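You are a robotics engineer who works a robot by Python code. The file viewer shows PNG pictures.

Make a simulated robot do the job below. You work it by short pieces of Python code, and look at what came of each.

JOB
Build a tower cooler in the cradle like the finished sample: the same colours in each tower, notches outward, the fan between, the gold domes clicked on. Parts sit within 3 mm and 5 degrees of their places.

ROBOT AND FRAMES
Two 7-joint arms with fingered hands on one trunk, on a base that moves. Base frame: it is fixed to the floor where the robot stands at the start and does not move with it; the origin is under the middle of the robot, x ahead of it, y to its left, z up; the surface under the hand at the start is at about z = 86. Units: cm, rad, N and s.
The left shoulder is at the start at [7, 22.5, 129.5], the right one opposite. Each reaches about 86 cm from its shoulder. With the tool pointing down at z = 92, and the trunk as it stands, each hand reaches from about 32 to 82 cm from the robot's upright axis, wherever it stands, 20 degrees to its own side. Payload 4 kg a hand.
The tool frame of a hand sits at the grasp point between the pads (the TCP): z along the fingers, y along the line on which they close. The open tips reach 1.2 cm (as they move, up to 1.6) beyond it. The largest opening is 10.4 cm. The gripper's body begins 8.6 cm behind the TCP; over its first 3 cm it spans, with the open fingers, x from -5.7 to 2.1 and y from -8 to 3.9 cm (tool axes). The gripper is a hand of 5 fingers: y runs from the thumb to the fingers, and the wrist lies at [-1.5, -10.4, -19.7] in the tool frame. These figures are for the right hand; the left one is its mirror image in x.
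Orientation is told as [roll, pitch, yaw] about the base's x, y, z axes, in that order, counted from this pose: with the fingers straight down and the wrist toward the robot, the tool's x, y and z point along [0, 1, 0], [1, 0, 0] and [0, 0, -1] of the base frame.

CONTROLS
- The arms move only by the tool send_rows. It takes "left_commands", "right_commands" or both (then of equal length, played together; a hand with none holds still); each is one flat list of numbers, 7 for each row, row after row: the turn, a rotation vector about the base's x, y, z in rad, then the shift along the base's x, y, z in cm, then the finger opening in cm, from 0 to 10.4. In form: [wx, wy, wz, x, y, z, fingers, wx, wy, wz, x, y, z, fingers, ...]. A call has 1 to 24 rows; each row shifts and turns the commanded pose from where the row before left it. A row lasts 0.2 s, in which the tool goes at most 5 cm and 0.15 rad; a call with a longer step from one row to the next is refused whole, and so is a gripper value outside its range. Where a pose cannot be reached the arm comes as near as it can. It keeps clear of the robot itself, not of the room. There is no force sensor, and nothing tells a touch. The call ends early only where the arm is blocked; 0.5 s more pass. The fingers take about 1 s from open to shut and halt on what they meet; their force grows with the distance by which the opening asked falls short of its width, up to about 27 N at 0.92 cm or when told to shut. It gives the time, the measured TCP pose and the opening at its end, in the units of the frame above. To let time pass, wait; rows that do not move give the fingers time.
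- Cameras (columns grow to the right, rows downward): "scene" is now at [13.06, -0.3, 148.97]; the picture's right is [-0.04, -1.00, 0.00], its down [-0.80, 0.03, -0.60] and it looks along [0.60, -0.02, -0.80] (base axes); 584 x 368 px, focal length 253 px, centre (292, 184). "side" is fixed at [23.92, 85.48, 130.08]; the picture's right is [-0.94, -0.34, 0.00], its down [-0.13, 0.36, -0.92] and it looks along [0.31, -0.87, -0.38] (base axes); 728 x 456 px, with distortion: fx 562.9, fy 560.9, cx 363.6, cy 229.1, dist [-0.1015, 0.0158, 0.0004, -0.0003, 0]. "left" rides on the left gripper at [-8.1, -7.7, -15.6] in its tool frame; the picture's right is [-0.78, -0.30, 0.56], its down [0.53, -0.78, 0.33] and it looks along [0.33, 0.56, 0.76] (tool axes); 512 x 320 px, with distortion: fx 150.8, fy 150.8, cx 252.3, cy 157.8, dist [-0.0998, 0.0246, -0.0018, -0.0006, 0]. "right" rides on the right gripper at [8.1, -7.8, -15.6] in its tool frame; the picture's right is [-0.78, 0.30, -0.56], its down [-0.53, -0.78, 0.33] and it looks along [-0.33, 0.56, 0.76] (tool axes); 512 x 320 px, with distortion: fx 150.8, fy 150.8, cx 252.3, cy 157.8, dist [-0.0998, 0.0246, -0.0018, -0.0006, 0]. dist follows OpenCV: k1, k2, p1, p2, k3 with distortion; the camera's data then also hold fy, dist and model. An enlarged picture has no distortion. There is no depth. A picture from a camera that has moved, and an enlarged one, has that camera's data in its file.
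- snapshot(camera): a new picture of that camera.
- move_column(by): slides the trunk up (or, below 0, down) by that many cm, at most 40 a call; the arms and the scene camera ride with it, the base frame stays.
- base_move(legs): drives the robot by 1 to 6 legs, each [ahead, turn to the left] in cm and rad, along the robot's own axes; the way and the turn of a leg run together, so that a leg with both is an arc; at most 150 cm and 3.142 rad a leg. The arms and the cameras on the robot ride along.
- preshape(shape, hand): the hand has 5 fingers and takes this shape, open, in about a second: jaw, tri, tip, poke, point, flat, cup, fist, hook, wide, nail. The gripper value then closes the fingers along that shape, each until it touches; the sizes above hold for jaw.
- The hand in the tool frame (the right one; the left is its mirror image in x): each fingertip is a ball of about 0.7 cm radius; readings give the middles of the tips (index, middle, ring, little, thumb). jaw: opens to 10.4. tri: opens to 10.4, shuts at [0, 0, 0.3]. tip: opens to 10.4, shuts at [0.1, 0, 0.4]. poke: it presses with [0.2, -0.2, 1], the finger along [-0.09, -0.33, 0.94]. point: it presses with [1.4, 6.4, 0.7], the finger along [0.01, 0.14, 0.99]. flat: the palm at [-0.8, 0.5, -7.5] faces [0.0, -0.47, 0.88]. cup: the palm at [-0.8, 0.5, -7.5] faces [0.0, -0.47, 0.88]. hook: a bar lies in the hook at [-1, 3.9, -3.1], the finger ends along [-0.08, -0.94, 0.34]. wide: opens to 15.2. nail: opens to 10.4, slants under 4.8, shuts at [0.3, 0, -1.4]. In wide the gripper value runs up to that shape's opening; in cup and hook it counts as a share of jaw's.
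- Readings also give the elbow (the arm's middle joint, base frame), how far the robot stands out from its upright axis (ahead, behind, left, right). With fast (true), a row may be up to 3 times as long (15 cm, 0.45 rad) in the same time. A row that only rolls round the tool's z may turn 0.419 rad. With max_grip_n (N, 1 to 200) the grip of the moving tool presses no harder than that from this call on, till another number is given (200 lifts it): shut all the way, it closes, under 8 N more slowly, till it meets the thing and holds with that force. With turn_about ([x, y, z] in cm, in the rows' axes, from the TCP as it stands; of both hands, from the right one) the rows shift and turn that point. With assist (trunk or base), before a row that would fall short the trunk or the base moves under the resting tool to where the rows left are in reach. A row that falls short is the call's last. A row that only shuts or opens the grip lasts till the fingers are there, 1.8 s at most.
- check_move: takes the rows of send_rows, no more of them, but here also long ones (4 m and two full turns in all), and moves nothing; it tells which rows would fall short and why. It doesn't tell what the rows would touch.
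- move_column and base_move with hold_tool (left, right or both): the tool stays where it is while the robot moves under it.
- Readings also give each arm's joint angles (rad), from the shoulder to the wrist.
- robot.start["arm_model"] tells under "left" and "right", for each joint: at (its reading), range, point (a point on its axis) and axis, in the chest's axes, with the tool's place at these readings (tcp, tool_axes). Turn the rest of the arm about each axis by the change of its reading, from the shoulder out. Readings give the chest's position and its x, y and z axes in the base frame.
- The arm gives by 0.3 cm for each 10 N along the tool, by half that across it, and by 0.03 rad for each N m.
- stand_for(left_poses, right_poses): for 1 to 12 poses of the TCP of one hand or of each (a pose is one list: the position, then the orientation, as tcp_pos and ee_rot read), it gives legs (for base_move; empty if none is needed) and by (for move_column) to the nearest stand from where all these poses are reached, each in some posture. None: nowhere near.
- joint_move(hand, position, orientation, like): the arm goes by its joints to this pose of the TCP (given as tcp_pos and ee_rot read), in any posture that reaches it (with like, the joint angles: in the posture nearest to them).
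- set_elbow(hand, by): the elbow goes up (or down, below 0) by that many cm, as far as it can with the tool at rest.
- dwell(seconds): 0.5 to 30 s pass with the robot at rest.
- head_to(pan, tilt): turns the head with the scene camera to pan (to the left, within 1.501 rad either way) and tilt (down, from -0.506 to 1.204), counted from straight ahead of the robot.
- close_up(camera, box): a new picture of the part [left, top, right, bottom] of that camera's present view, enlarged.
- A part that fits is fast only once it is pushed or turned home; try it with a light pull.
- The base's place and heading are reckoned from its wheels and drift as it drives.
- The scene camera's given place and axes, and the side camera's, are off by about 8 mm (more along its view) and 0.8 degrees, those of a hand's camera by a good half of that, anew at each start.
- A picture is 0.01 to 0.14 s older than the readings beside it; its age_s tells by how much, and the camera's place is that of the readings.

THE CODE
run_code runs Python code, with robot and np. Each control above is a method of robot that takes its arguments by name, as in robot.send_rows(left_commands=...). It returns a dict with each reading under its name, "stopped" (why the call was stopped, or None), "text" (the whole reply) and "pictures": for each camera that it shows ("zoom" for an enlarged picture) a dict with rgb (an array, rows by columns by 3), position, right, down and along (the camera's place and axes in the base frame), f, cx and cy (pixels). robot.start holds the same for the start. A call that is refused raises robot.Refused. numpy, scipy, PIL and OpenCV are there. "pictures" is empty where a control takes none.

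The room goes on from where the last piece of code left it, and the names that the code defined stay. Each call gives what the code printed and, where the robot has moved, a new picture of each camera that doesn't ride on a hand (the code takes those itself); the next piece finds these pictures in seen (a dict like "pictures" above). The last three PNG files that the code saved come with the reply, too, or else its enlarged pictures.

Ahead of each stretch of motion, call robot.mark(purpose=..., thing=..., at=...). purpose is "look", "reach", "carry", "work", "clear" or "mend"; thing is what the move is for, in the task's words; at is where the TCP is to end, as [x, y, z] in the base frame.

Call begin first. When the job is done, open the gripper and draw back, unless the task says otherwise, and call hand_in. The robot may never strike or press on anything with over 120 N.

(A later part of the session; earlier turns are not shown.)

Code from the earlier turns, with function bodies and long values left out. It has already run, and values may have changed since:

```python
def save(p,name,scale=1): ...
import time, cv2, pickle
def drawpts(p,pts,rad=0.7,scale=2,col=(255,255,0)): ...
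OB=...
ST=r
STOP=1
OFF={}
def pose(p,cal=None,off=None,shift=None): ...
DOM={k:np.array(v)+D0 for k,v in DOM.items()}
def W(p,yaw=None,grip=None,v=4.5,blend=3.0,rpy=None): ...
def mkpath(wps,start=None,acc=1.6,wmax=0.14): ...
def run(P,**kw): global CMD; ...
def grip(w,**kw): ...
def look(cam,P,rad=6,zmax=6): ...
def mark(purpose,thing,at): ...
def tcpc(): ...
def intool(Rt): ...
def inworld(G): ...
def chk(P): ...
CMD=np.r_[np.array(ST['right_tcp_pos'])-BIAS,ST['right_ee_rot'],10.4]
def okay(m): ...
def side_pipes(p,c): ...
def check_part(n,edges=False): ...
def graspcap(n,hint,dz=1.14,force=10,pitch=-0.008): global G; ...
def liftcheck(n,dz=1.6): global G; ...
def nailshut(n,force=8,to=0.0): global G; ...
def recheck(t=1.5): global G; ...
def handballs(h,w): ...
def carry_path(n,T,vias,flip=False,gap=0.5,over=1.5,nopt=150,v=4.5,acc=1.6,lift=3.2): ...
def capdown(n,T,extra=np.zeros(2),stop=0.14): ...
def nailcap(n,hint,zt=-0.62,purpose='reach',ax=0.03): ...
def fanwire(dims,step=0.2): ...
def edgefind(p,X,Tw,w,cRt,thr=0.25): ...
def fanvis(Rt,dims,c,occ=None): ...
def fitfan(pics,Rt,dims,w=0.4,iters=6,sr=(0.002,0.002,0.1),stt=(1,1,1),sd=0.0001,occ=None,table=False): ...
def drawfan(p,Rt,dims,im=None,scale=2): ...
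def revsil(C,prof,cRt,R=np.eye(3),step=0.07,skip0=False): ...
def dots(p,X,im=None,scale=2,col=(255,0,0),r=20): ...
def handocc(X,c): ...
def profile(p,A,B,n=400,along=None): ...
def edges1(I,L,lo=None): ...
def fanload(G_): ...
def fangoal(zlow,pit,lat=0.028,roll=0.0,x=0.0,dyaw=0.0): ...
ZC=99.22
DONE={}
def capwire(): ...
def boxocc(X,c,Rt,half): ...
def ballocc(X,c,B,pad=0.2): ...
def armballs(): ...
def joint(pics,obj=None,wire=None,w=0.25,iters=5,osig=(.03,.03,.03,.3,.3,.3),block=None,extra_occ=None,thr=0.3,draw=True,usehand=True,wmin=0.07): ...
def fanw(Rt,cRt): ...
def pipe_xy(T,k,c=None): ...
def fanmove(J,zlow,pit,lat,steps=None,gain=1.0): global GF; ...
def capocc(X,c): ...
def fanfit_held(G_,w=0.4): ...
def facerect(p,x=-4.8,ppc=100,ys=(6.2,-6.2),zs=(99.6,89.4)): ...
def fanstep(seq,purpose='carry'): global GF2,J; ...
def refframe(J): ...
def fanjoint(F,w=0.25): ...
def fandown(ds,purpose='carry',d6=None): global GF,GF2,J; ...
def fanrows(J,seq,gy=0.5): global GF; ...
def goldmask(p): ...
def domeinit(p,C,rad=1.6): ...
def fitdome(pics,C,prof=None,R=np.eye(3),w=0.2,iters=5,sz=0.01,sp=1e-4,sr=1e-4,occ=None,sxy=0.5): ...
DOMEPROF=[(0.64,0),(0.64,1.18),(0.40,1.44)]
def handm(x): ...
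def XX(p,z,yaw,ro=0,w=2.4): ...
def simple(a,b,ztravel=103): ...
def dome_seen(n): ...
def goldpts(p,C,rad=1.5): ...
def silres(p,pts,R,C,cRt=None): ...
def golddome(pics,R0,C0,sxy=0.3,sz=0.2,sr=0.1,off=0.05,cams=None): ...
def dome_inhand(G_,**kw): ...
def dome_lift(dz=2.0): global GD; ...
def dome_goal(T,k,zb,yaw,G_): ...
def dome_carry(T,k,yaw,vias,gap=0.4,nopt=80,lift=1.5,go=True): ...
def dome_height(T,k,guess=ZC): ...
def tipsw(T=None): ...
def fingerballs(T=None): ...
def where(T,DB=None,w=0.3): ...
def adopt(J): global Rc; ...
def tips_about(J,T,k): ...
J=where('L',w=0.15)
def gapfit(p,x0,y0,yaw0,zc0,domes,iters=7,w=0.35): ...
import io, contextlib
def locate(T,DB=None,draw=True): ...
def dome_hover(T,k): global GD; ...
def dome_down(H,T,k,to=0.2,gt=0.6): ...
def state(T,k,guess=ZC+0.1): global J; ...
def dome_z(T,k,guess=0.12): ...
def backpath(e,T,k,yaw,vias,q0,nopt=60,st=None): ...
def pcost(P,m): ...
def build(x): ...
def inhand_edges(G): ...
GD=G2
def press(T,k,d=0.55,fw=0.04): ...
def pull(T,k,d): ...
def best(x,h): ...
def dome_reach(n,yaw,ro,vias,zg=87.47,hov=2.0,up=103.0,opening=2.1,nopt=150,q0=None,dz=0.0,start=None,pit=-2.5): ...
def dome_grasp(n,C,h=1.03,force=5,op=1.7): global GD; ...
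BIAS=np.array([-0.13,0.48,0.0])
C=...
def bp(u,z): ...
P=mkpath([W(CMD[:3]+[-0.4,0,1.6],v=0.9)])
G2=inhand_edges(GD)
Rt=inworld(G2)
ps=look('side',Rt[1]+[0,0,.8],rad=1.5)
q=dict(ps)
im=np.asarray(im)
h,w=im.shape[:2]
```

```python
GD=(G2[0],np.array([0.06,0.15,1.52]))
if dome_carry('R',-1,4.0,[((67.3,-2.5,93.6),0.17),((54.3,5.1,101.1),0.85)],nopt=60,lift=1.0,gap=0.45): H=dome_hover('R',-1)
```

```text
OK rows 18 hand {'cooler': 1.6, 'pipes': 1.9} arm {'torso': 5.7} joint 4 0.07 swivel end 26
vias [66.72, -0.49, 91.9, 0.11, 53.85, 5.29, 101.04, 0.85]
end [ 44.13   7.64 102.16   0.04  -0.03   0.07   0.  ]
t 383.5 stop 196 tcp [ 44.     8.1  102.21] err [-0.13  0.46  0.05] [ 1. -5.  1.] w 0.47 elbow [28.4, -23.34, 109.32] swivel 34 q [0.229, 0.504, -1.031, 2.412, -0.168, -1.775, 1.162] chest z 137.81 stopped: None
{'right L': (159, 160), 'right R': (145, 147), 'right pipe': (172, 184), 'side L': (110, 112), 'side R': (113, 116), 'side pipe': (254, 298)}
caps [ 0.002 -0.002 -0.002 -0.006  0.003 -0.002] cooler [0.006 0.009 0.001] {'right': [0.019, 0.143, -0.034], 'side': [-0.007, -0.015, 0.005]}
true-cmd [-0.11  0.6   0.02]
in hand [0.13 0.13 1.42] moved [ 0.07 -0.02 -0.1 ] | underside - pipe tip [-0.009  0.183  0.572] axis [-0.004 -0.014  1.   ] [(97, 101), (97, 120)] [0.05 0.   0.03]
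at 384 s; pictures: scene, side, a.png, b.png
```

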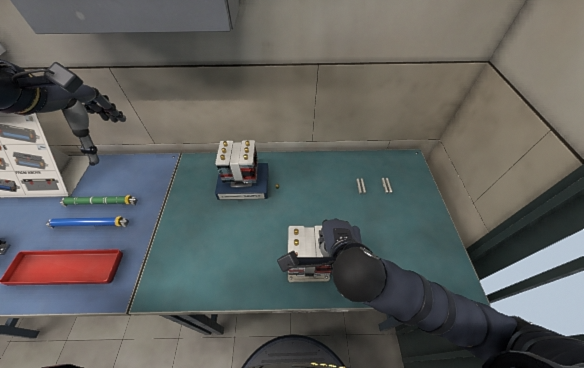

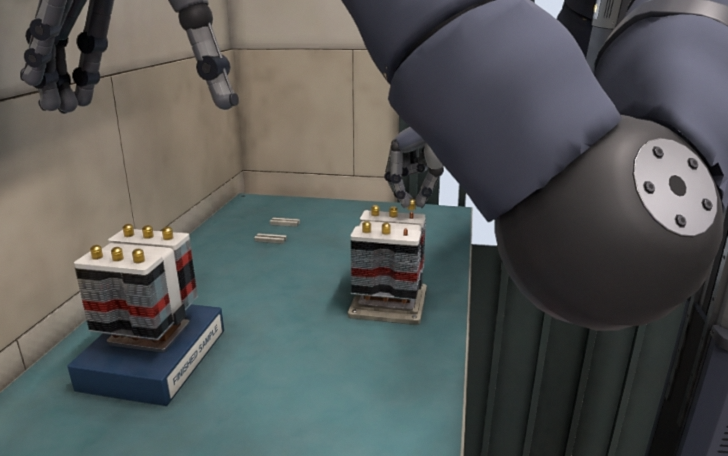

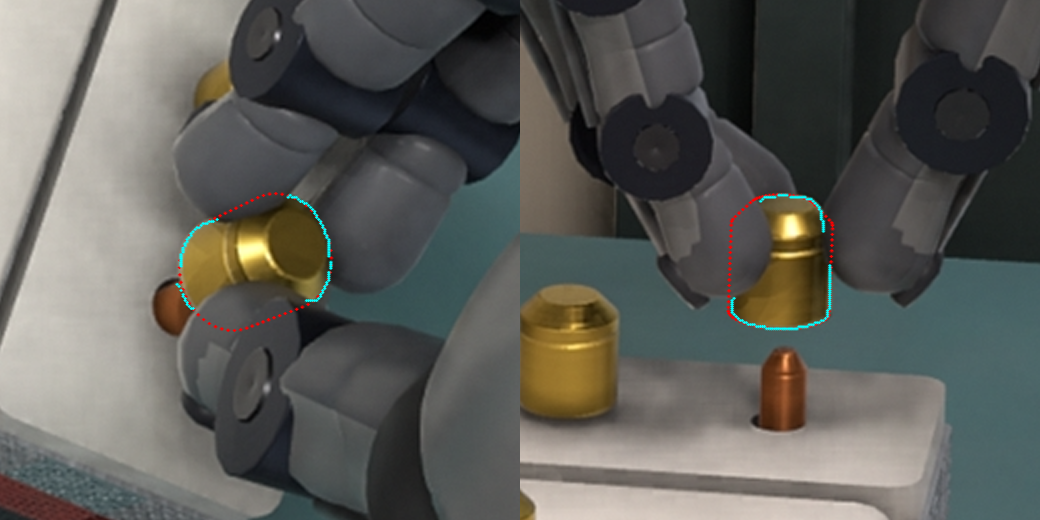

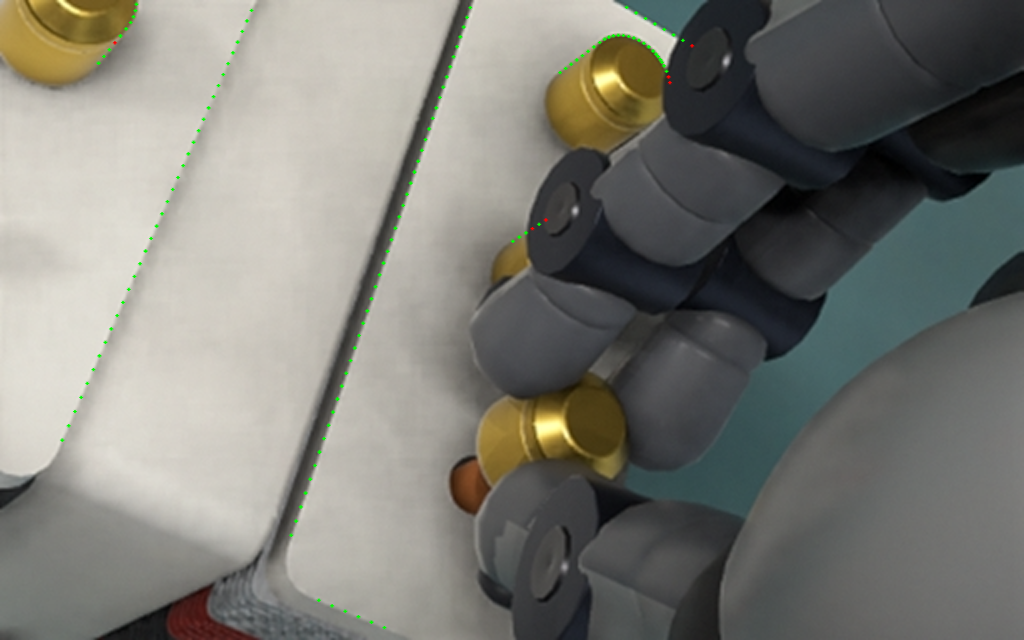

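```python
D=dome_down(H,'R',-1,to=0.15,gt=0.6); print(dome_z('R',-1))
```

```text
t 385.1 stop 197 tcp [ 44.06   8.19 100.88] err [-0.08  0.72  0.12] [ 3.  1. -0.] w 0.48 elbow [27.95, -23.51, 109.24] swivel 34 q [0.211, 0.513, -1.035, 2.379, -0.175, -1.738, 1.169] chest z 137.81 stopped: None
[[1.08, 0.94, 0.32], [-0.79, 0.92, 0.29], [-2.41, -0.66, -6.2], [-3.55, -0.65, -6.75], [-0.05, -0.92, 0.2]]
{'right L': (157, 157), 'right R': (133, 134), 'right pipe': (148, 154), 'side L': (113, 114), 'side R': (96, 99), 'side pipe': (228, 245)}
caps [ 0.009 -0.002 -0.001 -0.002  0.002 -0.001] cooler [0.003 0.021 0.002] {'right': [0.003, -0.081, -0.095], 'side': [-0.003, -0.018, -0.002]}
true-cmd [-0.08  0.64  0.03]
[[0.86, 0.88, 1.31], [0.72, -0.99, 1.27], [-1.07, -0.13, 1.34]]
dome underside over cap 0.199 xy [ 0.04 -0.01] axis [-0.02   0.015  1.   ] [(84, 96)]
(0.203, (56, 81))
at 385 s; pictures: scene, side, a.png, b.png
```

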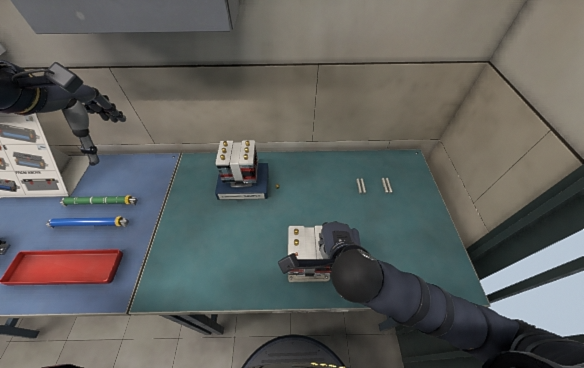

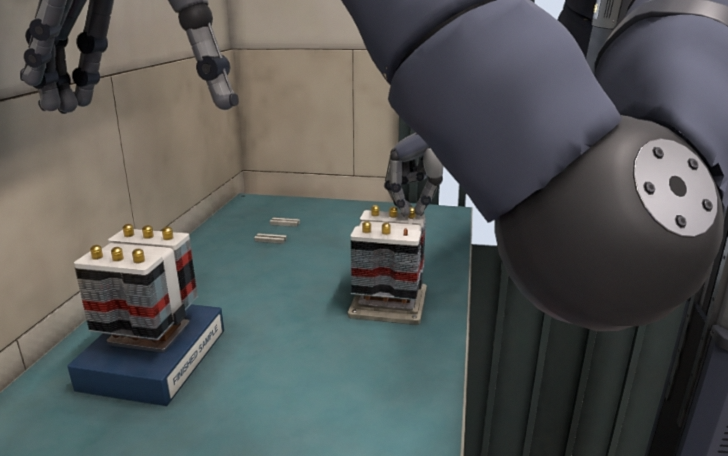

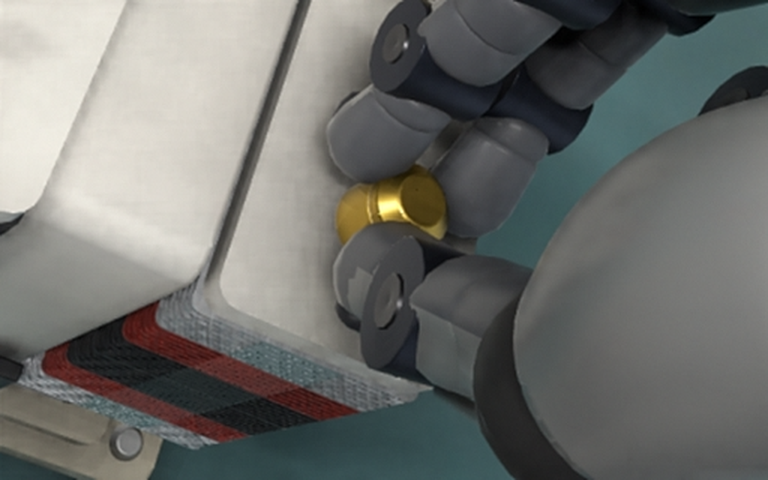

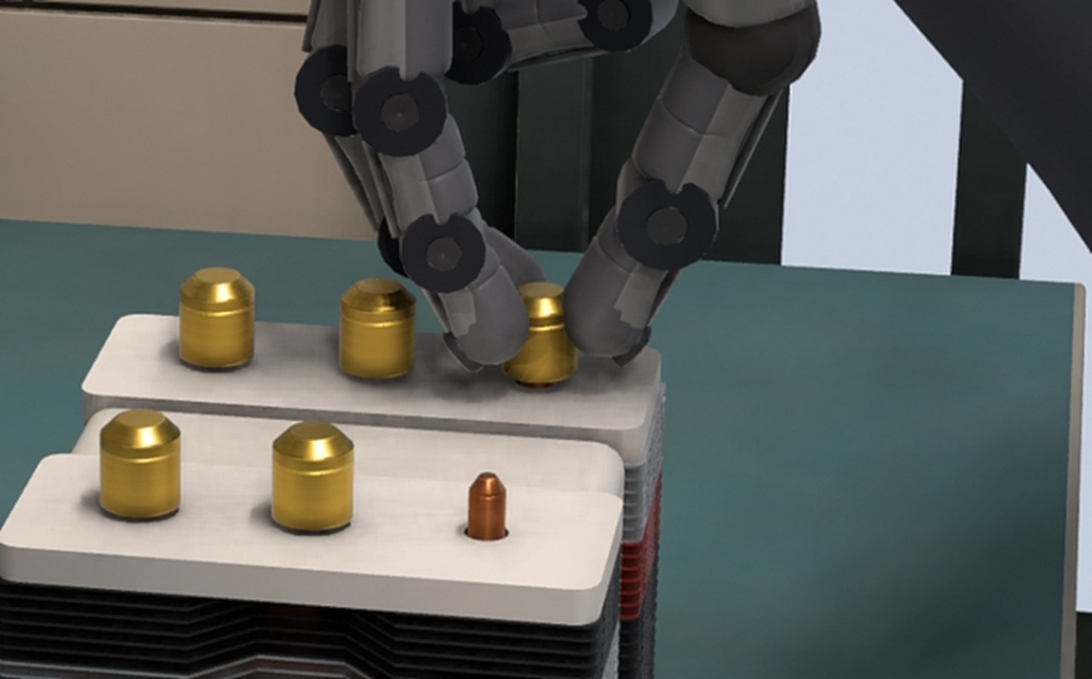

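```python
D=press('R',-1,0.56,fw=0.0)
```

```text
t 386.1 stop 198 tcp [ 44.09   8.11 100.41] err [-0.05  0.64  0.21] [ 3. -2.  3.] w 0.49 elbow [27.61, -23.55, 109.49] swivel 34 q [0.204, 0.518, -1.038, 2.37, -0.183, -1.719, 1.175] chest z 137.97 stopped: None
[[0.89, 0.76, 0.38], [-0.88, 0.81, 0.31], [-2.52, -0.52, -6.44], [-3.7, -0.54, -6.94], [-0.1, -0.9, 0.33]]
{'right L': (160, 160), 'right R': (130, 131), 'right pipe': (157, 160), 'side L': (115, 115), 'side R': (93, 98), 'side pipe': (232, 242)}
caps [ 0.007 -0.003 -0.001  0.002 -0.006 -0.001] cooler [0.003 0.018 0.002] {'right': [-0.028, 0.036, -0.047], 'side': [-0.002, -0.019, -0.004]}
true-cmd [-0.08  0.68  0.16]
[[0.67, 0.74, 0.82], [0.61, -1.03, 0.83], [-1.05, -0.14, 0.78]]
dome underside over cap 0.079 xy [0.04 0.  ] axis [-0.016  0.007  1.   ] [(84, 97)]
(0.087, (75, 100))
at 386 s; pictures: scene, side, a.png, b.png
```

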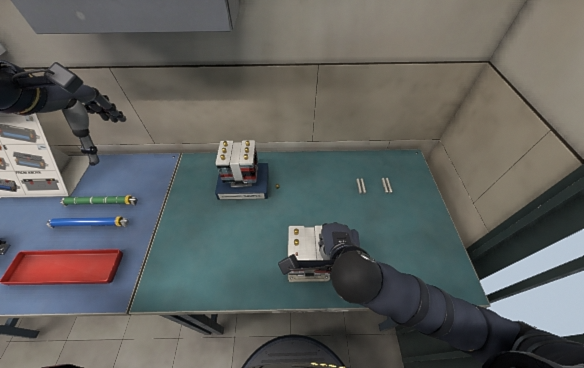

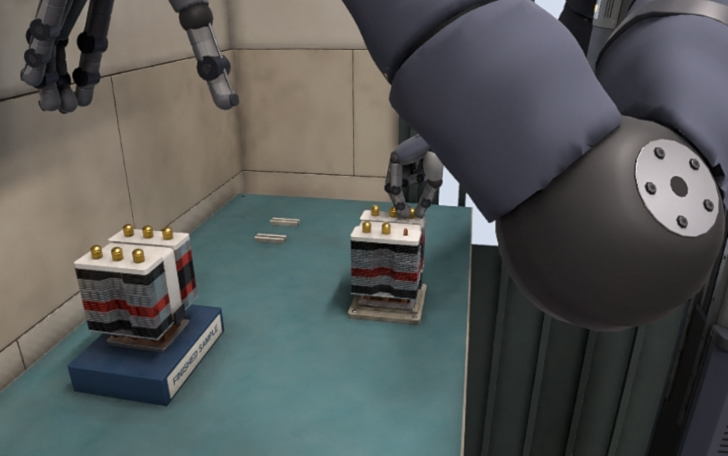

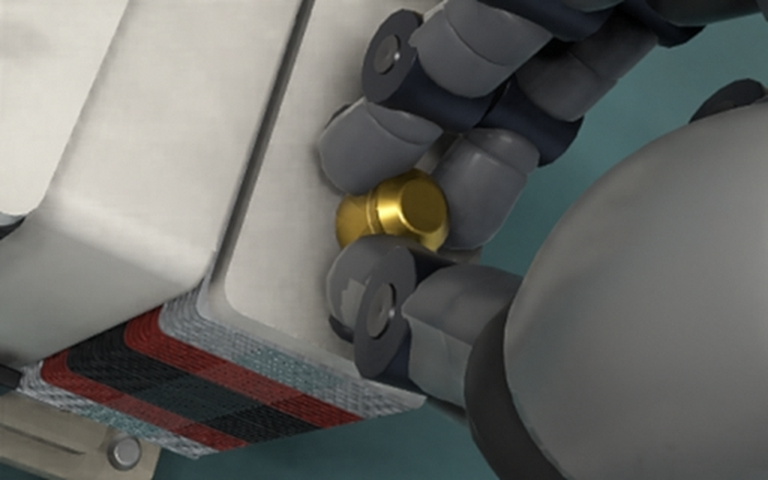

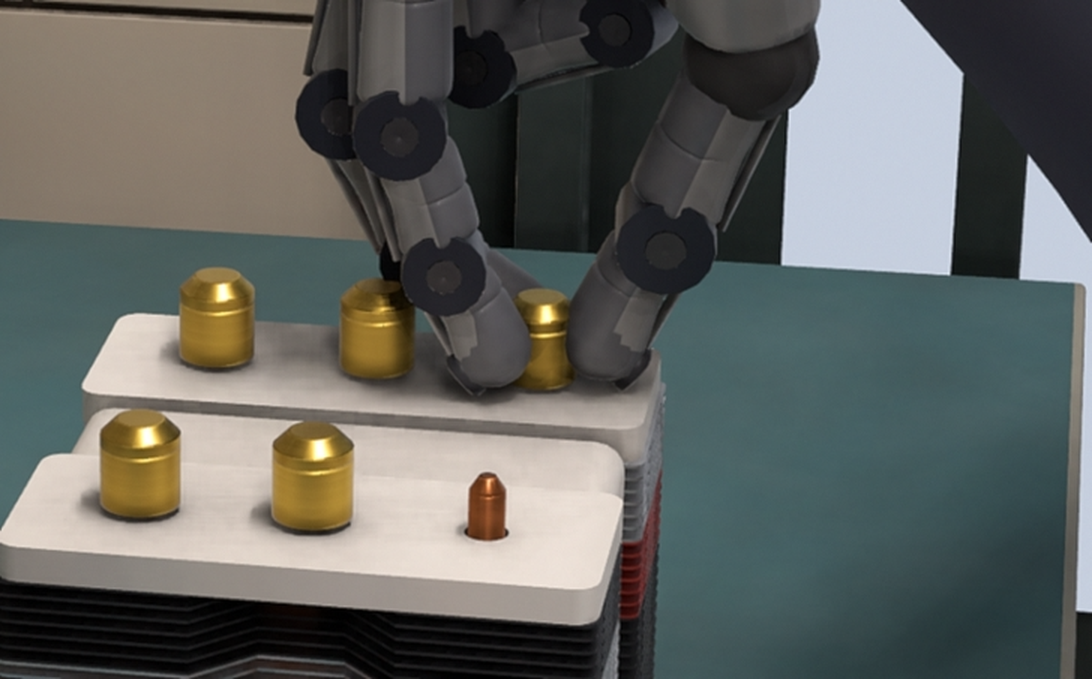

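```python
D=pull('R',-1,0.42); print([dome_z(*d) for d in DONE])
```

```text
t 387.0 stop 199 tcp [ 43.96   8.19 100.65] err [-0.18  0.72  0.03] [4. 2. 4.] w 0.29 elbow [27.63, -23.55, 109.14] swivel 34 q [0.206, 0.513, -1.037, 2.374, -0.18, -1.731, 1.169] chest z 137.96 stopped: None
[[0.96, 0.91, 0.29], [-0.79, 0.91, 0.45], [-2.51, -0.48, -6.3], [-3.59, -0.69, -6.85], [-0.04, -1.05, 0.19]]
{'right L': (158, 158), 'right R': (131, 132), 'right pipe': (158, 162), 'side L': (113, 115), 'side R': (95, 99), 'side pipe': (230, 245)}
caps [ 0.008  0.    -0.    -0.003  0.006 -0.001] cooler [0.003 0.016 0.002] {'right': [0.028, 0.055, -0.221], 'side': [-0.004, -0.019, -0.002]}
true-cmd [-0.1   0.66 -0.14]
[[0.8, 0.79, 1.03], [0.69, -0.95, 0.81], [-1.22, -0.09, 1.04]]
dome underside over cap 0.082 xy [ 0.04 -0.01] axis [-0.021  0.014  1.   ] [(94, 98)]
(0.087, (81, 97))
[(0.07, (86, 96)), (0.069, (93, 99)), (0.076, (69, 89)), (0.073, (66, 92))]
at 387 s; pictures: scene, side, a.png, b.png
```

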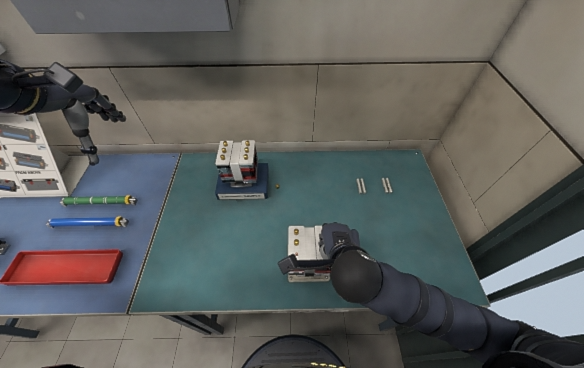

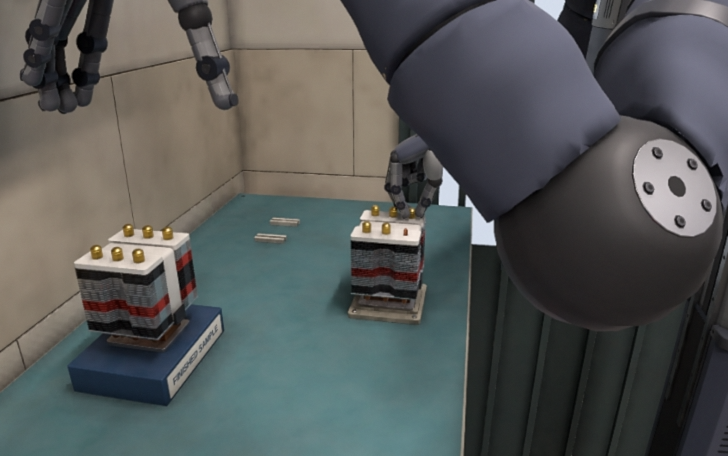

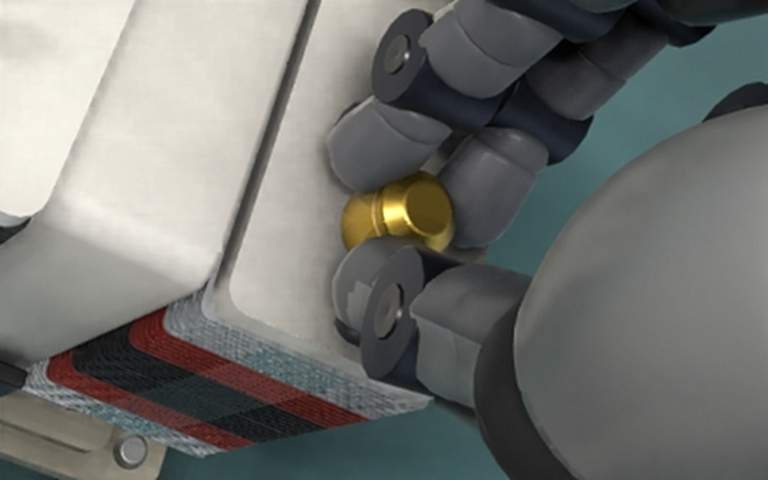

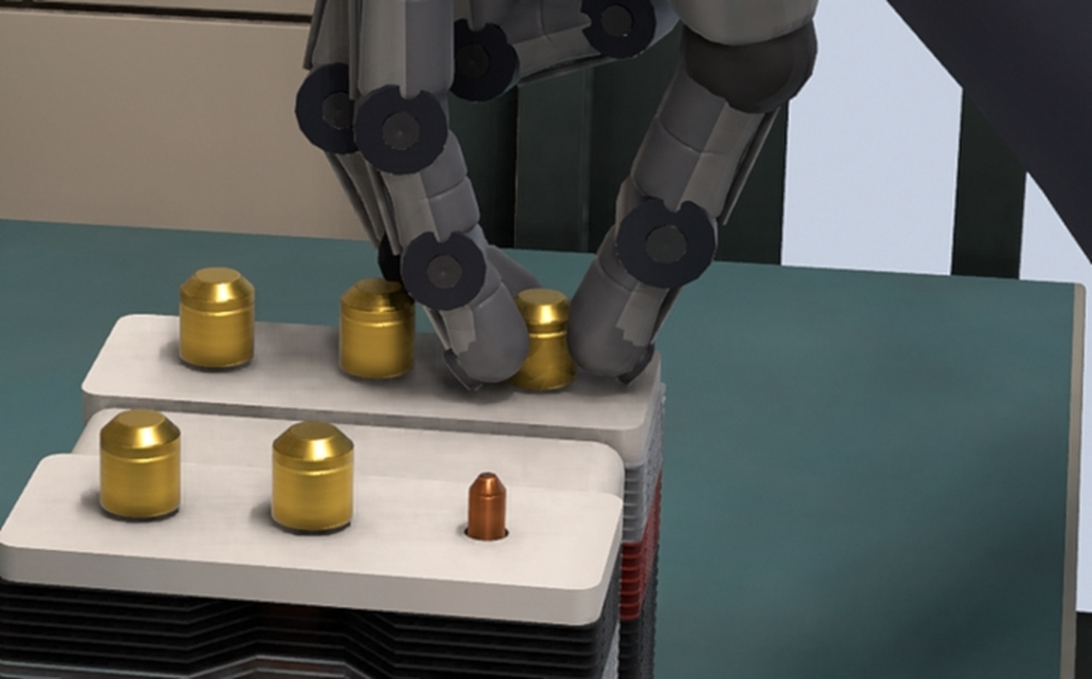

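```python
adopt(J); DONE[('R',-1)]=ZC+0.075; DOM.pop('d4',None)
S=CMD.copy(); S[6]=1.35
for yw in (5,12,18):
    P,m,e=dome_reach('d1',yw,0,[((52,13,103),0.4),((66,21,96),0.9)],start=S,up=103.1,nopt=70,opening=2.0,hov=2.2); print(yw,{k:round(v,1) for k,v in m['hand'].items()},{k:round(v,1) for k,v in m['arm'].items()})
Pb,mb=backpath(e,'L',-1,8,[((67,22,94),0.2),((52,17,102),0.8)],m['q']); print(mb['arm'])
```

```text
OK rows 13 hand {'plinth': 2.4, 'cooler': 1.8, 'pipes': 1.8} arm {} joint 4 0.1 swivel end 37
vias [51.94, 11.69, 102.7, 0.44, 66.0, 20.54, 95.78, 0.94]
5 {'sample': 3.3, 'plinth': 2.4, 'cooler': 1.8, 'rwall': 40.8, 'fwall': 12.8, 'pipes': 1.8} {'sample': 7.4, 'plinth': 14.6, 'cooler': 6.3, 'rwall': 10.0, 'fwall': 24.9, 'table': 16.4, 'pipes': 6.3, 'torso': 6.6}
OK rows 13 hand {'plinth': 2.1, 'cooler': 1.9, 'pipes': 1.8} arm {} joint 4 0.1 swivel end 38
vias [51.67, 11.9, 102.78, 0.49, 66.29, 20.94, 96.22, 0.91]
12 {'sample': 4.3, 'plinth': 2.1, 'cooler': 1.9, 'rwall': 40.8, 'fwall': 12.8, 'pipes': 1.8} {'sample': 8.3, 'plinth': 14.9, 'cooler': 6.3, 'rwall': 10.0, 'fwall': 24.7, 'table': 16.6, 'pipes': 6.0, 'torso': 6.6}
OK rows 13 hand {'plinth': 1.8, 'cooler': 1.9, 'pipes': 1.9} arm {'pipes': 6.0} joint 4 0.1 swivel end 40
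vias [51.79, 11.9, 103.0, 0.59, 65.47, 20.47, 95.49, 0.89]
18 {'sample': 4.3, 'plinth': 1.8, 'cooler': 1.9, 'rwall': 40.8, 'fwall': 12.7, 'pipes': 1.9} {'sample': 9.0, 'plinth': 15.2, 'cooler': 6.3, 'rwall': 10.0, 'fwall': 24.4, 'table': 16.7, 'pipes': 6.0, 'torso': 6.6}
OK rows 13 hand {'plinth': 2.0, 'cooler': 1.7, 'pipes': 1.8} arm {} joint 6 0.09 swivel end 26
vias [61.32, 22.03, 91.76, 0.44, 52.89, 18.36, 102.66, 0.49]
{'sample': 9.252638250733316, 'plinth': 16.12867931797422, 'cooler': 6.801145116380965, 'rwall': 17.706632199612034, 'fwall': 24.437349989168133, 'table': 15.029951535983269, 'pipes': 6.038629954464062, 'torso': 6.774386496786528}
at 387 s; pictures: none, as the robot has not moved
```

```python
OBp=OB['pipes']
def domes_sd(X):
    X=np.asarray(X,float); d=[]
    for T in 'LR':
        for k in(-1,0,1):
            if (T,k) in DONE:
                r=np.linalg.norm(X[...,:2]+BIAS[:2]-pipe_xy(T,k),axis=-1)-0.64; z=X[...,2]-(ZC+1.52); d.append(np.hypot(np.maximum(r,0),np.maximum(z,0))+np.minimum(np.maximum(r,z),0))
    return np.min(d,0)+0.5
OB['domes']=domes_sd
P,m,e=dome_reach('d1',10,0,[((51.7,11.9,103.1),0.49),((66.3,20.9,96.2),0.91)],start=S,up=103.3,nopt=80,opening=2.0,hov=2.2); print(P.round(2))
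if okay(m) and m['hand']['domes']>1.2 and chk(P):
    mark('clear','gold dome',CMD); grip(1.35); mark('reach','gold dome',e); run(P); time.sleep(0.7); C,inl=dome_seen('d1'); print([dome_z(*d) for d in DONE])
```

```text
OK rows 13 hand {'plinth': 2.2, 'cooler': 1.9, 'pipes': 2.1, 'domes': 1.9} arm {'domes': 5.9} joint 4 0.1 swivel end 38
vias [51.7, 11.9, 103.1, 0.51, 65.21, 20.86, 95.75, 0.91]
[[ 44.14   7.47 100.62   0.03  -0.03   0.07   1.35]
 [ 44.14   7.47 101.79   0.03  -0.03   0.07   1.35]
 [ 45.31   8.16 103.27   0.03  -0.03   0.08   1.45]
 [ 48.66  10.12 103.16   0.02  -0.03   0.1    1.74]
 [ 52.2   12.28 102.49   0.02  -0.04   0.12   1.94]
 [ 55.5   14.42 101.03   0.01  -0.04   0.13   2.  ]
 [ 58.69  16.54  99.29   0.01  -0.04   0.14   2.  ]
 [ 61.88  18.65  97.56   0.01  -0.04   0.15   2.  ]
 [ 65.12  20.74  95.88   0.    -0.04   0.16   2.  ]
 [ 68.47  22.76  94.33   0.    -0.04   0.17   2.  ]
 [ 71.18  24.35  92.83   0.    -0.04   0.17   2.  ]
 [ 71.6   24.6   90.74   0.    -0.04   0.17   2.  ]
 [ 71.6   24.6   89.67   0.    -0.04   0.17   2.  ]]
t 388.5 stop 200 tcp [ 44.     8.15 100.56] err [-0.14  0.68 -0.06] [4. 0. 2.] w 1.24 elbow [27.63, -23.55, 109.14] swivel 34 q [0.208, 0.513, -1.037, 2.375, -0.18, -1.731, 1.169] chest z 137.97 stopped: None
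tips [[0.73, 1.33, 0.42], [-0.79, 1.49, 0.45], [-2.54, -0.67, -5.62], [-3.59, -0.9, -6.15], [-0.12, -1.32, 0.22]]
t 391.5 stop 201 tcp [71.53 25.32 89.62] err [-0.07  0.72 -0.05] [2. 1. 5.] w 1.84 elbow [42.44, -2.46, 116.16] swivel 47 q [0.827, -0.066, -1.124, 0.827, 0.127, -0.937, 1.035] chest z 137.94 stopped: None
d1 seen off [-0.07  0.04  0.01] (46, 51) [0.76, 1.72, 0.37] [0.05, -1.69, 0.32]
[(0.08, (92, 100)), (0.079, (91, 99)), (0.081, (82, 90)), (0.071, (78, 87)), (0.081, (78, 91))]
at 392 s; pictures: scene, side, a.png, b.png
```

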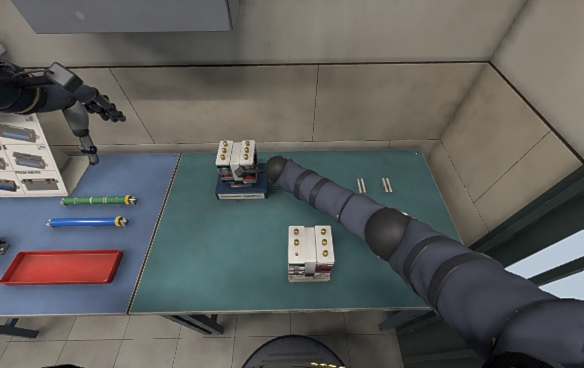

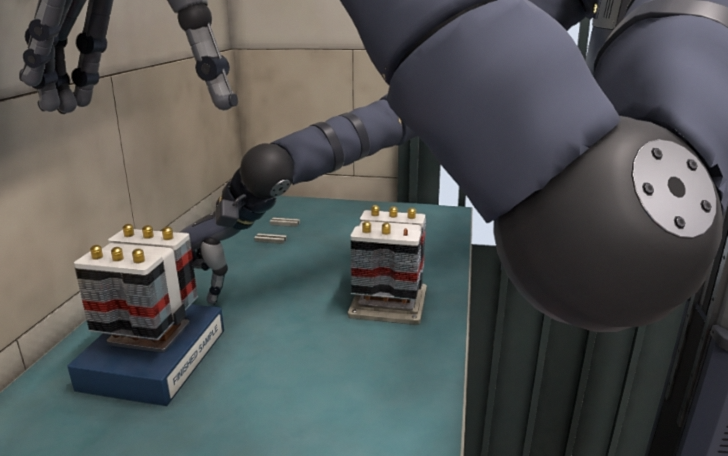

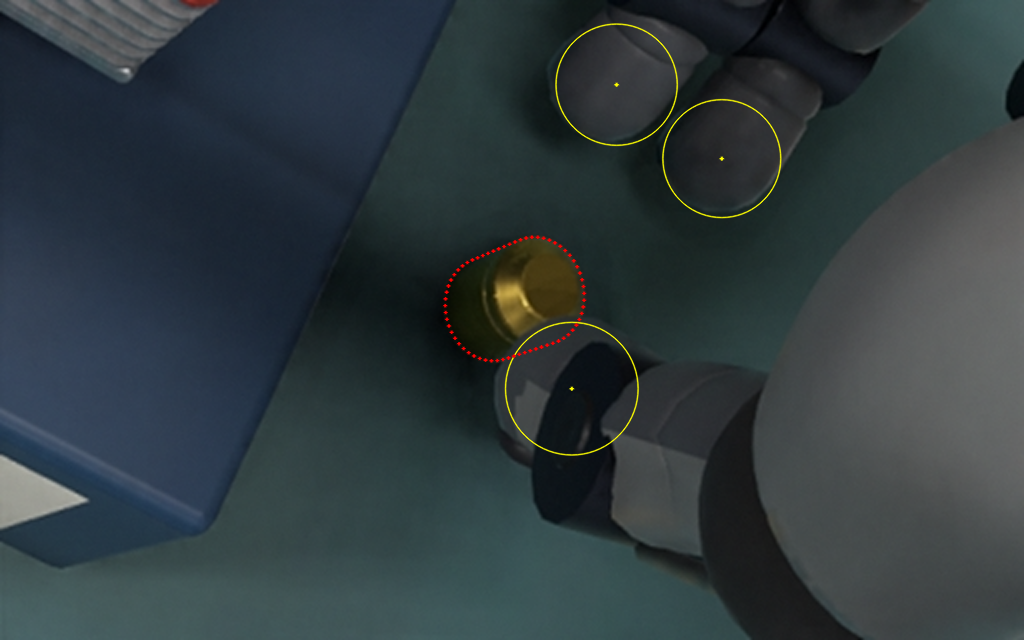

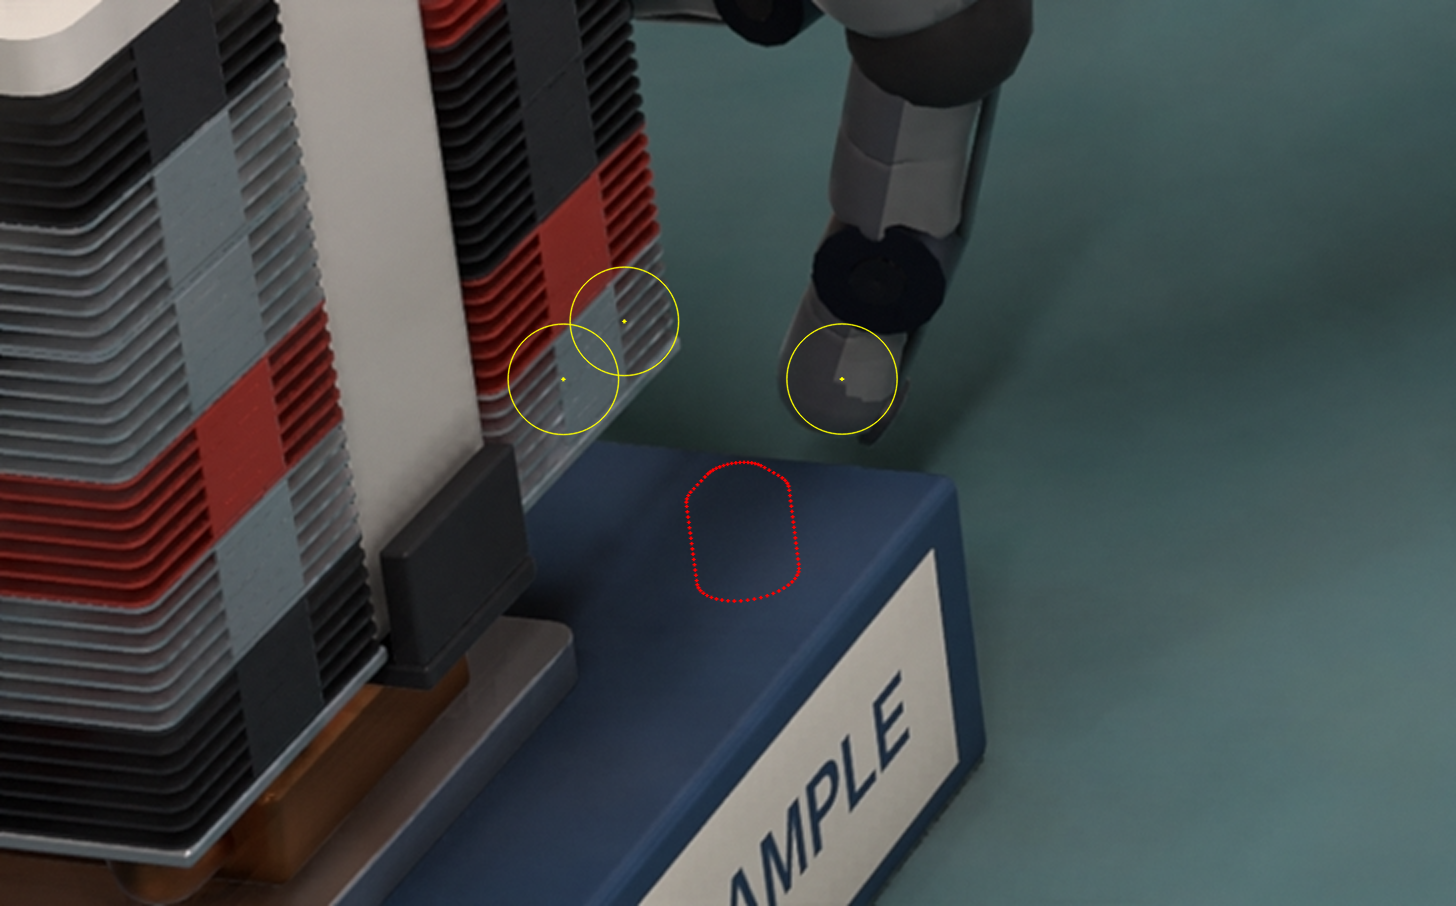

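```python
BIAS=np.array([-0.1,0.65,0.0]); dome_grasp('d1',C,h=1.0,op=1.65)
```

```text
shift [-0.13 -0.21 -2.19]
t 393.1 stop 202 tcp [71.29 24.9  87.44] err [-0.18  0.51 -0.04] [ 2. -0.  4.] w 1.72 elbow [42.8, -2.11, 116.93] swivel 54 q [0.848, -0.072, -1.236, 0.752, 0.173, -0.866, 1.108] chest z 137.97 stopped: None
t 394.4 stop 203 tcp [71.29 24.91 87.46] err [-0.18  0.52 -0.02] [ 2. -0.  4.] w 0.59 elbow [42.8, -2.11, 116.93] swivel 54 q [0.848, -0.072, -1.236, 0.752, 0.173, -0.866, 1.108] chest z 137.98 stopped: None
tips [[0.7, 1.11, 0.4], [-0.89, 0.93, 0.28], [-2.45, -0.69, -5.96], [-3.6, -0.72, -6.49], [0.02, -1.06, 0.33]]
in tool [0.04 0.31 1.46] [ 0.019  0.013 -1.   ] (24, 37)
tips over underside [1.09 1.17 1.11]
at 394 s; pictures: scene, side, a.png, b.png
```

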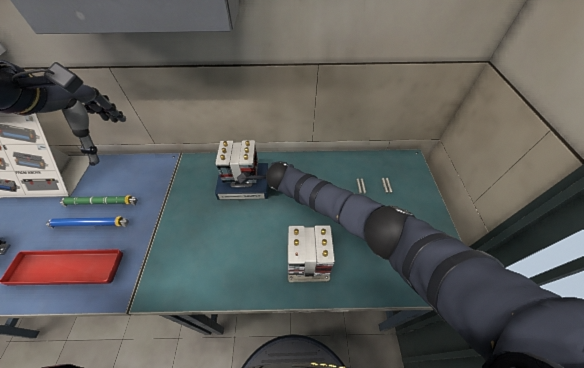

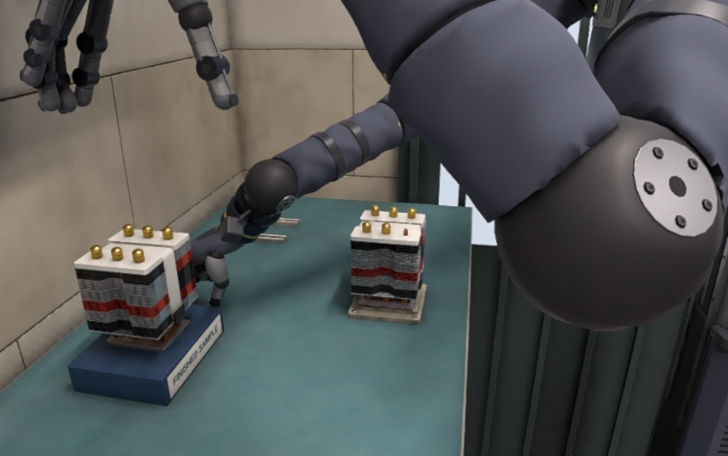

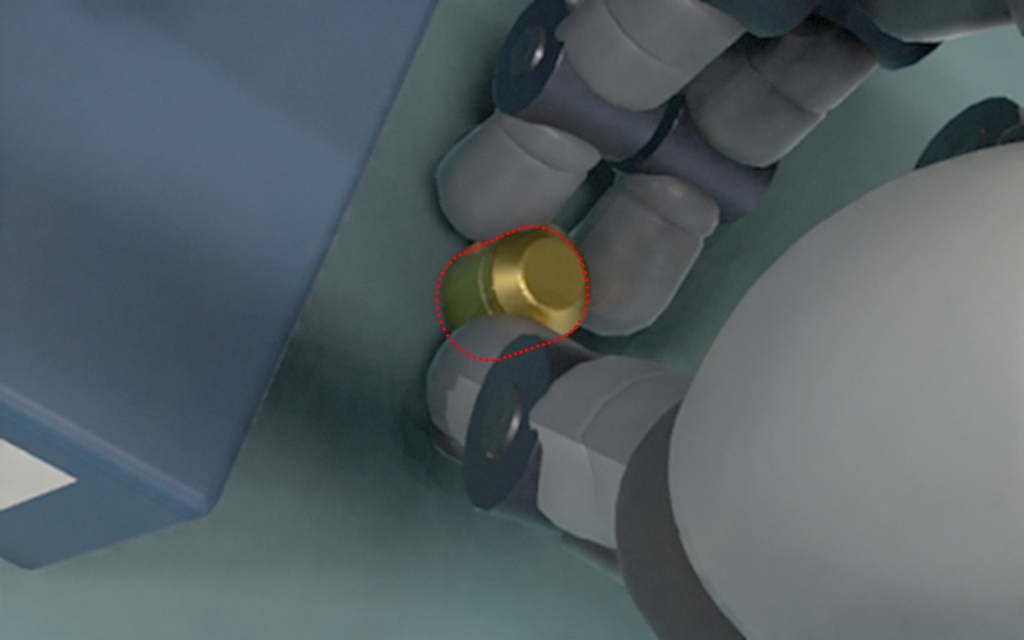

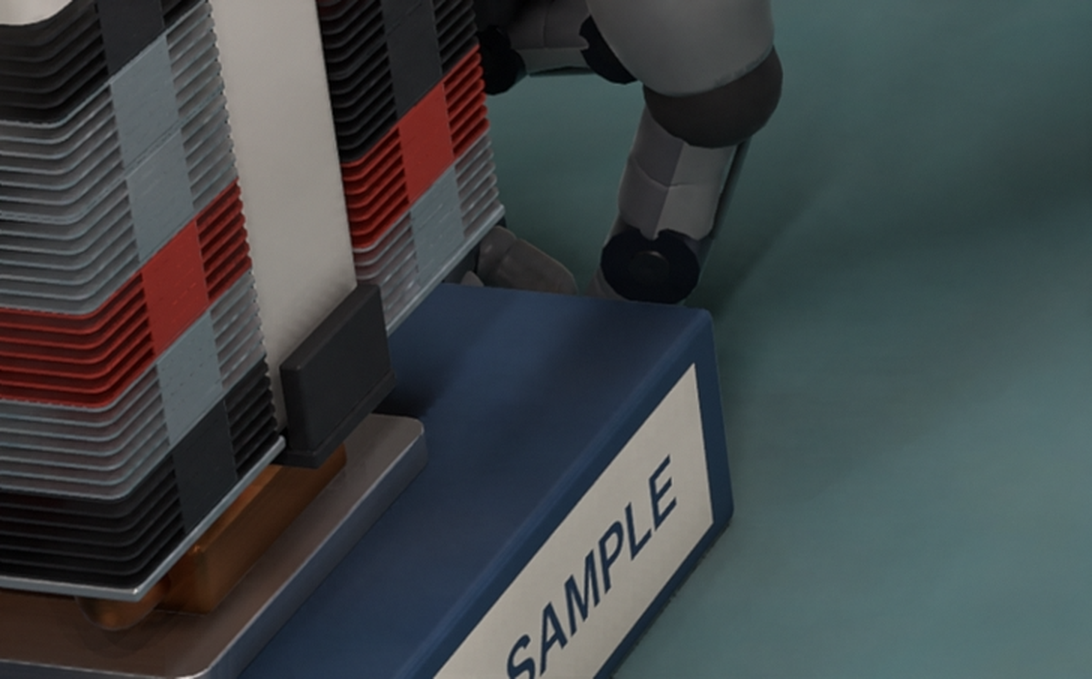

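```python
GD=(intool((np.eye(3),np.zeros(3)))[0],np.array([0.07,0.22,1.42])); print(GD[0][:,2])
for yw in (8,13):
    dome_carry('L',-1,yw,[((65,22.5,93),0.3),((52,18.5,103),0.6)],nopt=80,lift=1.5,gap=0.45,go=False)
```

```text
[ 0.002  0.044 -0.999]
OK rows 13 hand {'plinth': 2.4, 'cooler': 2.3, 'pipes': 2.2, 'domes': 1.6} arm {} joint 6 0.08 swivel end 45
vias [63.44, 17.74, 94.51, 0.37, 54.39, 14.46, 102.85, 0.61]
end [ 43.09  14.25 102.06   0.    -0.04   0.14   0.  ]
not moved
OK rows 13 hand {'plinth': 2.4, 'cooler': 2.0, 'pipes': 1.8, 'domes': 1.8} arm {} joint 6 0.14 swivel end 47
vias [63.83, 21.32, 93.61, 0.23, 51.75, 17.58, 103.04, 0.69]
end [ 43.1   14.22 102.06   0.    -0.04   0.23   0.  ]
not moved
at 394 s; pictures: none, as the robot has not moved
```

```python
if dome_carry('L',-1,12,[((63.8,21.3,93.6),0.23),((51.75,17.6,103.1),0.69)],nopt=40,lift=1.5,gap=0.45): H=dome_hover('L',-1)
```

```text
OK rows 13 hand {'plinth': 2.4, 'cooler': 2.0, 'pipes': 1.8, 'domes': 1.8} arm {} joint 6 0.13 swivel end 47
vias [64.13, 21.3, 94.08, 0.2, 51.51, 17.4, 103.08, 0.71]
end [ 43.1   14.23 102.06   0.    -0.04   0.21   0.  ]
t 397.5 stop 204 tcp [ 42.97  14.63 102.17] err [-0.13  0.4   0.11] [ 2. -1.  6.] w 0.64 elbow [38.49, -18.41, 112.87] swivel 49 q [0.62, 0.414, -1.428, 2.297, -0.009, -1.84, 1.396] chest z 137.97 stopped: None
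{'right L': (125, 127), 'right R': (27, 33), 'right pipe': (33, 53), 'side L': (102, 113), 'side R': (68, 71), 'side pipe': (180, 216)}
caps [-0.004  0.017  0.001  0.003  0.012  0.002] cooler [-0.     0.011 -0.001] {'right': [0.1, -0.045, 0.1], 'side': [-0.004, -0.009, -0.002]}
true-cmd [-0.03  0.36  0.21]
in hand [0.28 0.09 0.8 ] moved [ 0.21 -0.13 -0.62] | underside - pipe tip [-0.133 -0.128  1.274] axis [-0.149  0.124  0.981] [(87, 120), (8, 99)] [-0.16  0.11 -0.16]
at 398 s; pictures: scene, side, a.png, b.png
```

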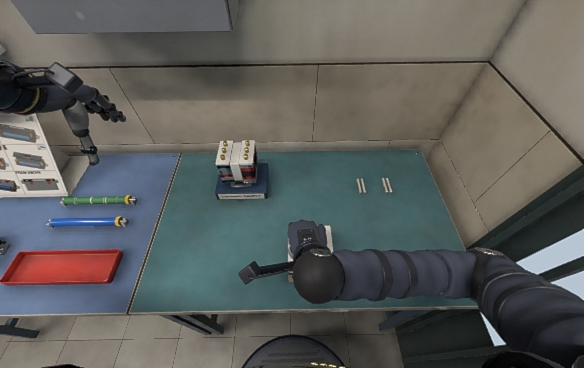

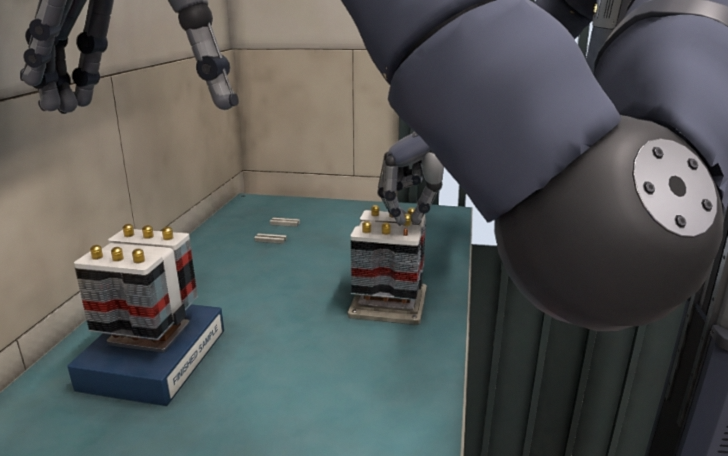

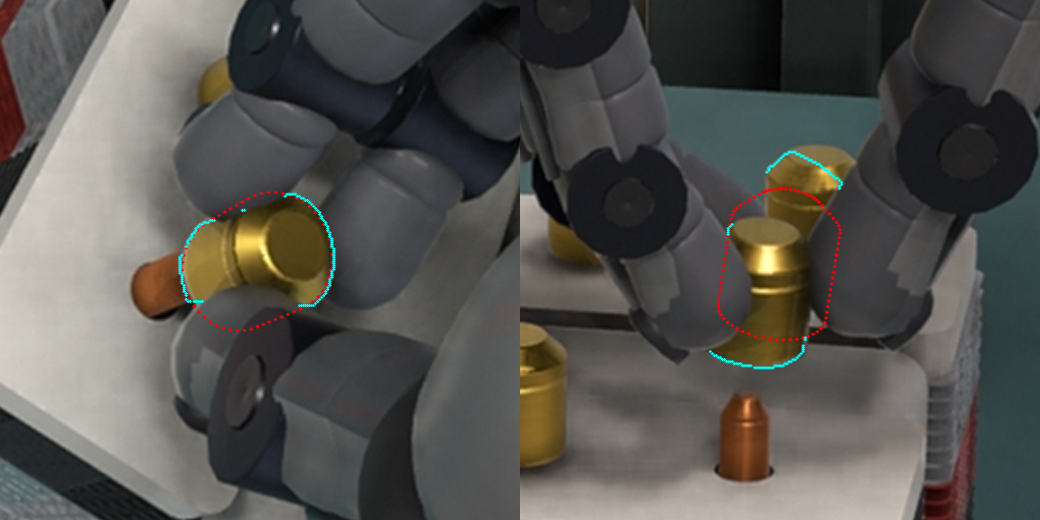

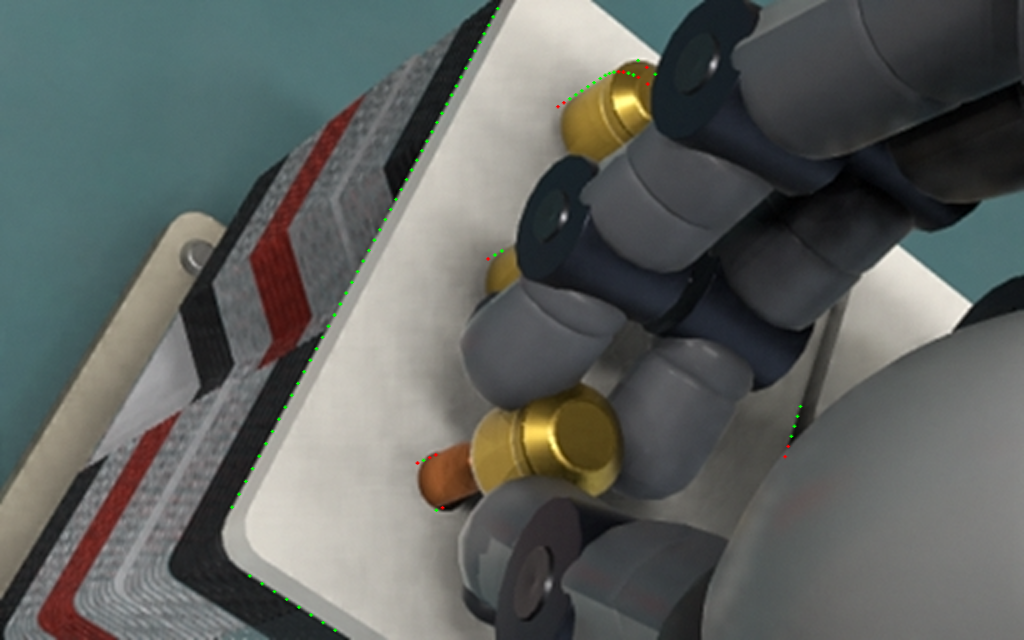

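```python
GD=(intool((np.eye(3),np.zeros(3)))[0],np.array([0.07,0.22,1.42])); key=(STOP,'right'); OFF.pop(key,None); R,t=tcpc(); c=inworld(GD)[1]+[0,0,.7]; B=np.vstack([fingerballs(),[[*c,0.95]]])
pics=H['J']['pics']; sols=[]
for y in (0.4,0.55,0.7):
    for z in (0.05,0.2,0.35):
        d=CMD[:3]+[-0.17,y,z]-t; OFF[key]=np.r_[0,0,0,d]
        with contextlib.redirect_stdout(io.StringIO()): J=joint(pics,w=0.11,extra_occ=lambda name,X,cc,p:ballocc(X,cc,B,0.15))
        print(y,z,(J['tcp'][1]-CMD[:3]).round(2),{k[1]:tuple(v) for k,v in J['stat'].items() if k[0]=='right'},J['x'][15:18].round(4)); sols.append((sum(v[0] for k,v in J['stat'].items() if k[0]=='right'),J,d))
sols.sort(key=lambda s:-s[0]); J=sols[0][1]; OFF[key]=np.r_[0,0,0,sols[0][2]]; save(J['ims'][0],'a.png'); save(J['ims'][1],'b.png')
```

```text
0.4 0.05 [-0.19  0.43 -0.02] {'L': (130, 133), 'R': (34, 37), 'pipe': (49, 58)} [ 0.    -0.001 -0.   ]
0.4 0.2 [-0.04  0.36  0.23] {'L': (125, 127), 'R': (25, 31), 'pipe': (35, 55)} [-0. -0.  0.]
0.4 0.35 [-0.05  0.36  0.25] {'L': (125, 127), 'R': (27, 33), 'pipe': (33, 61)} [0. 0. 0.]
0.55 0.05 [-0.19  0.44 -0.02] {'L': (130, 133), 'R': (36, 39), 'pipe': (44, 44)} [-0.    -0.001 -0.   ]
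0.55 0.2 [ 0.04  0.4  -0.03] {'L': (123, 126), 'R': (28, 35), 'pipe': (11, 52)} [0.    0.    0.001]
0.55 0.35 [-0.1   0.49  0.32] {'L': (126, 128), 'R': (21, 32), 'pipe': (12, 56)} [-0.001  0.001  0.001]
0.7 0.05 [-0.24  0.76  0.  ] {'L': (45, 55), 'R': (18, 20), 'pipe': (19, 34)} [ 0. -0.  0.]
0.7 0.2 [-0.13  0.75  0.33] {'L': (36, 44), 'R': (24, 30), 'pipe': (20, 33)} [-0.    -0.    -0.001]
0.7 0.35 [-0.13  0.75  0.35] {'L': (35, 43), 'R': (25, 30), 'pipe': (21, 37)} [ 0.     0.    -0.001]
at 398 s; pictures: a.png, b.png
```

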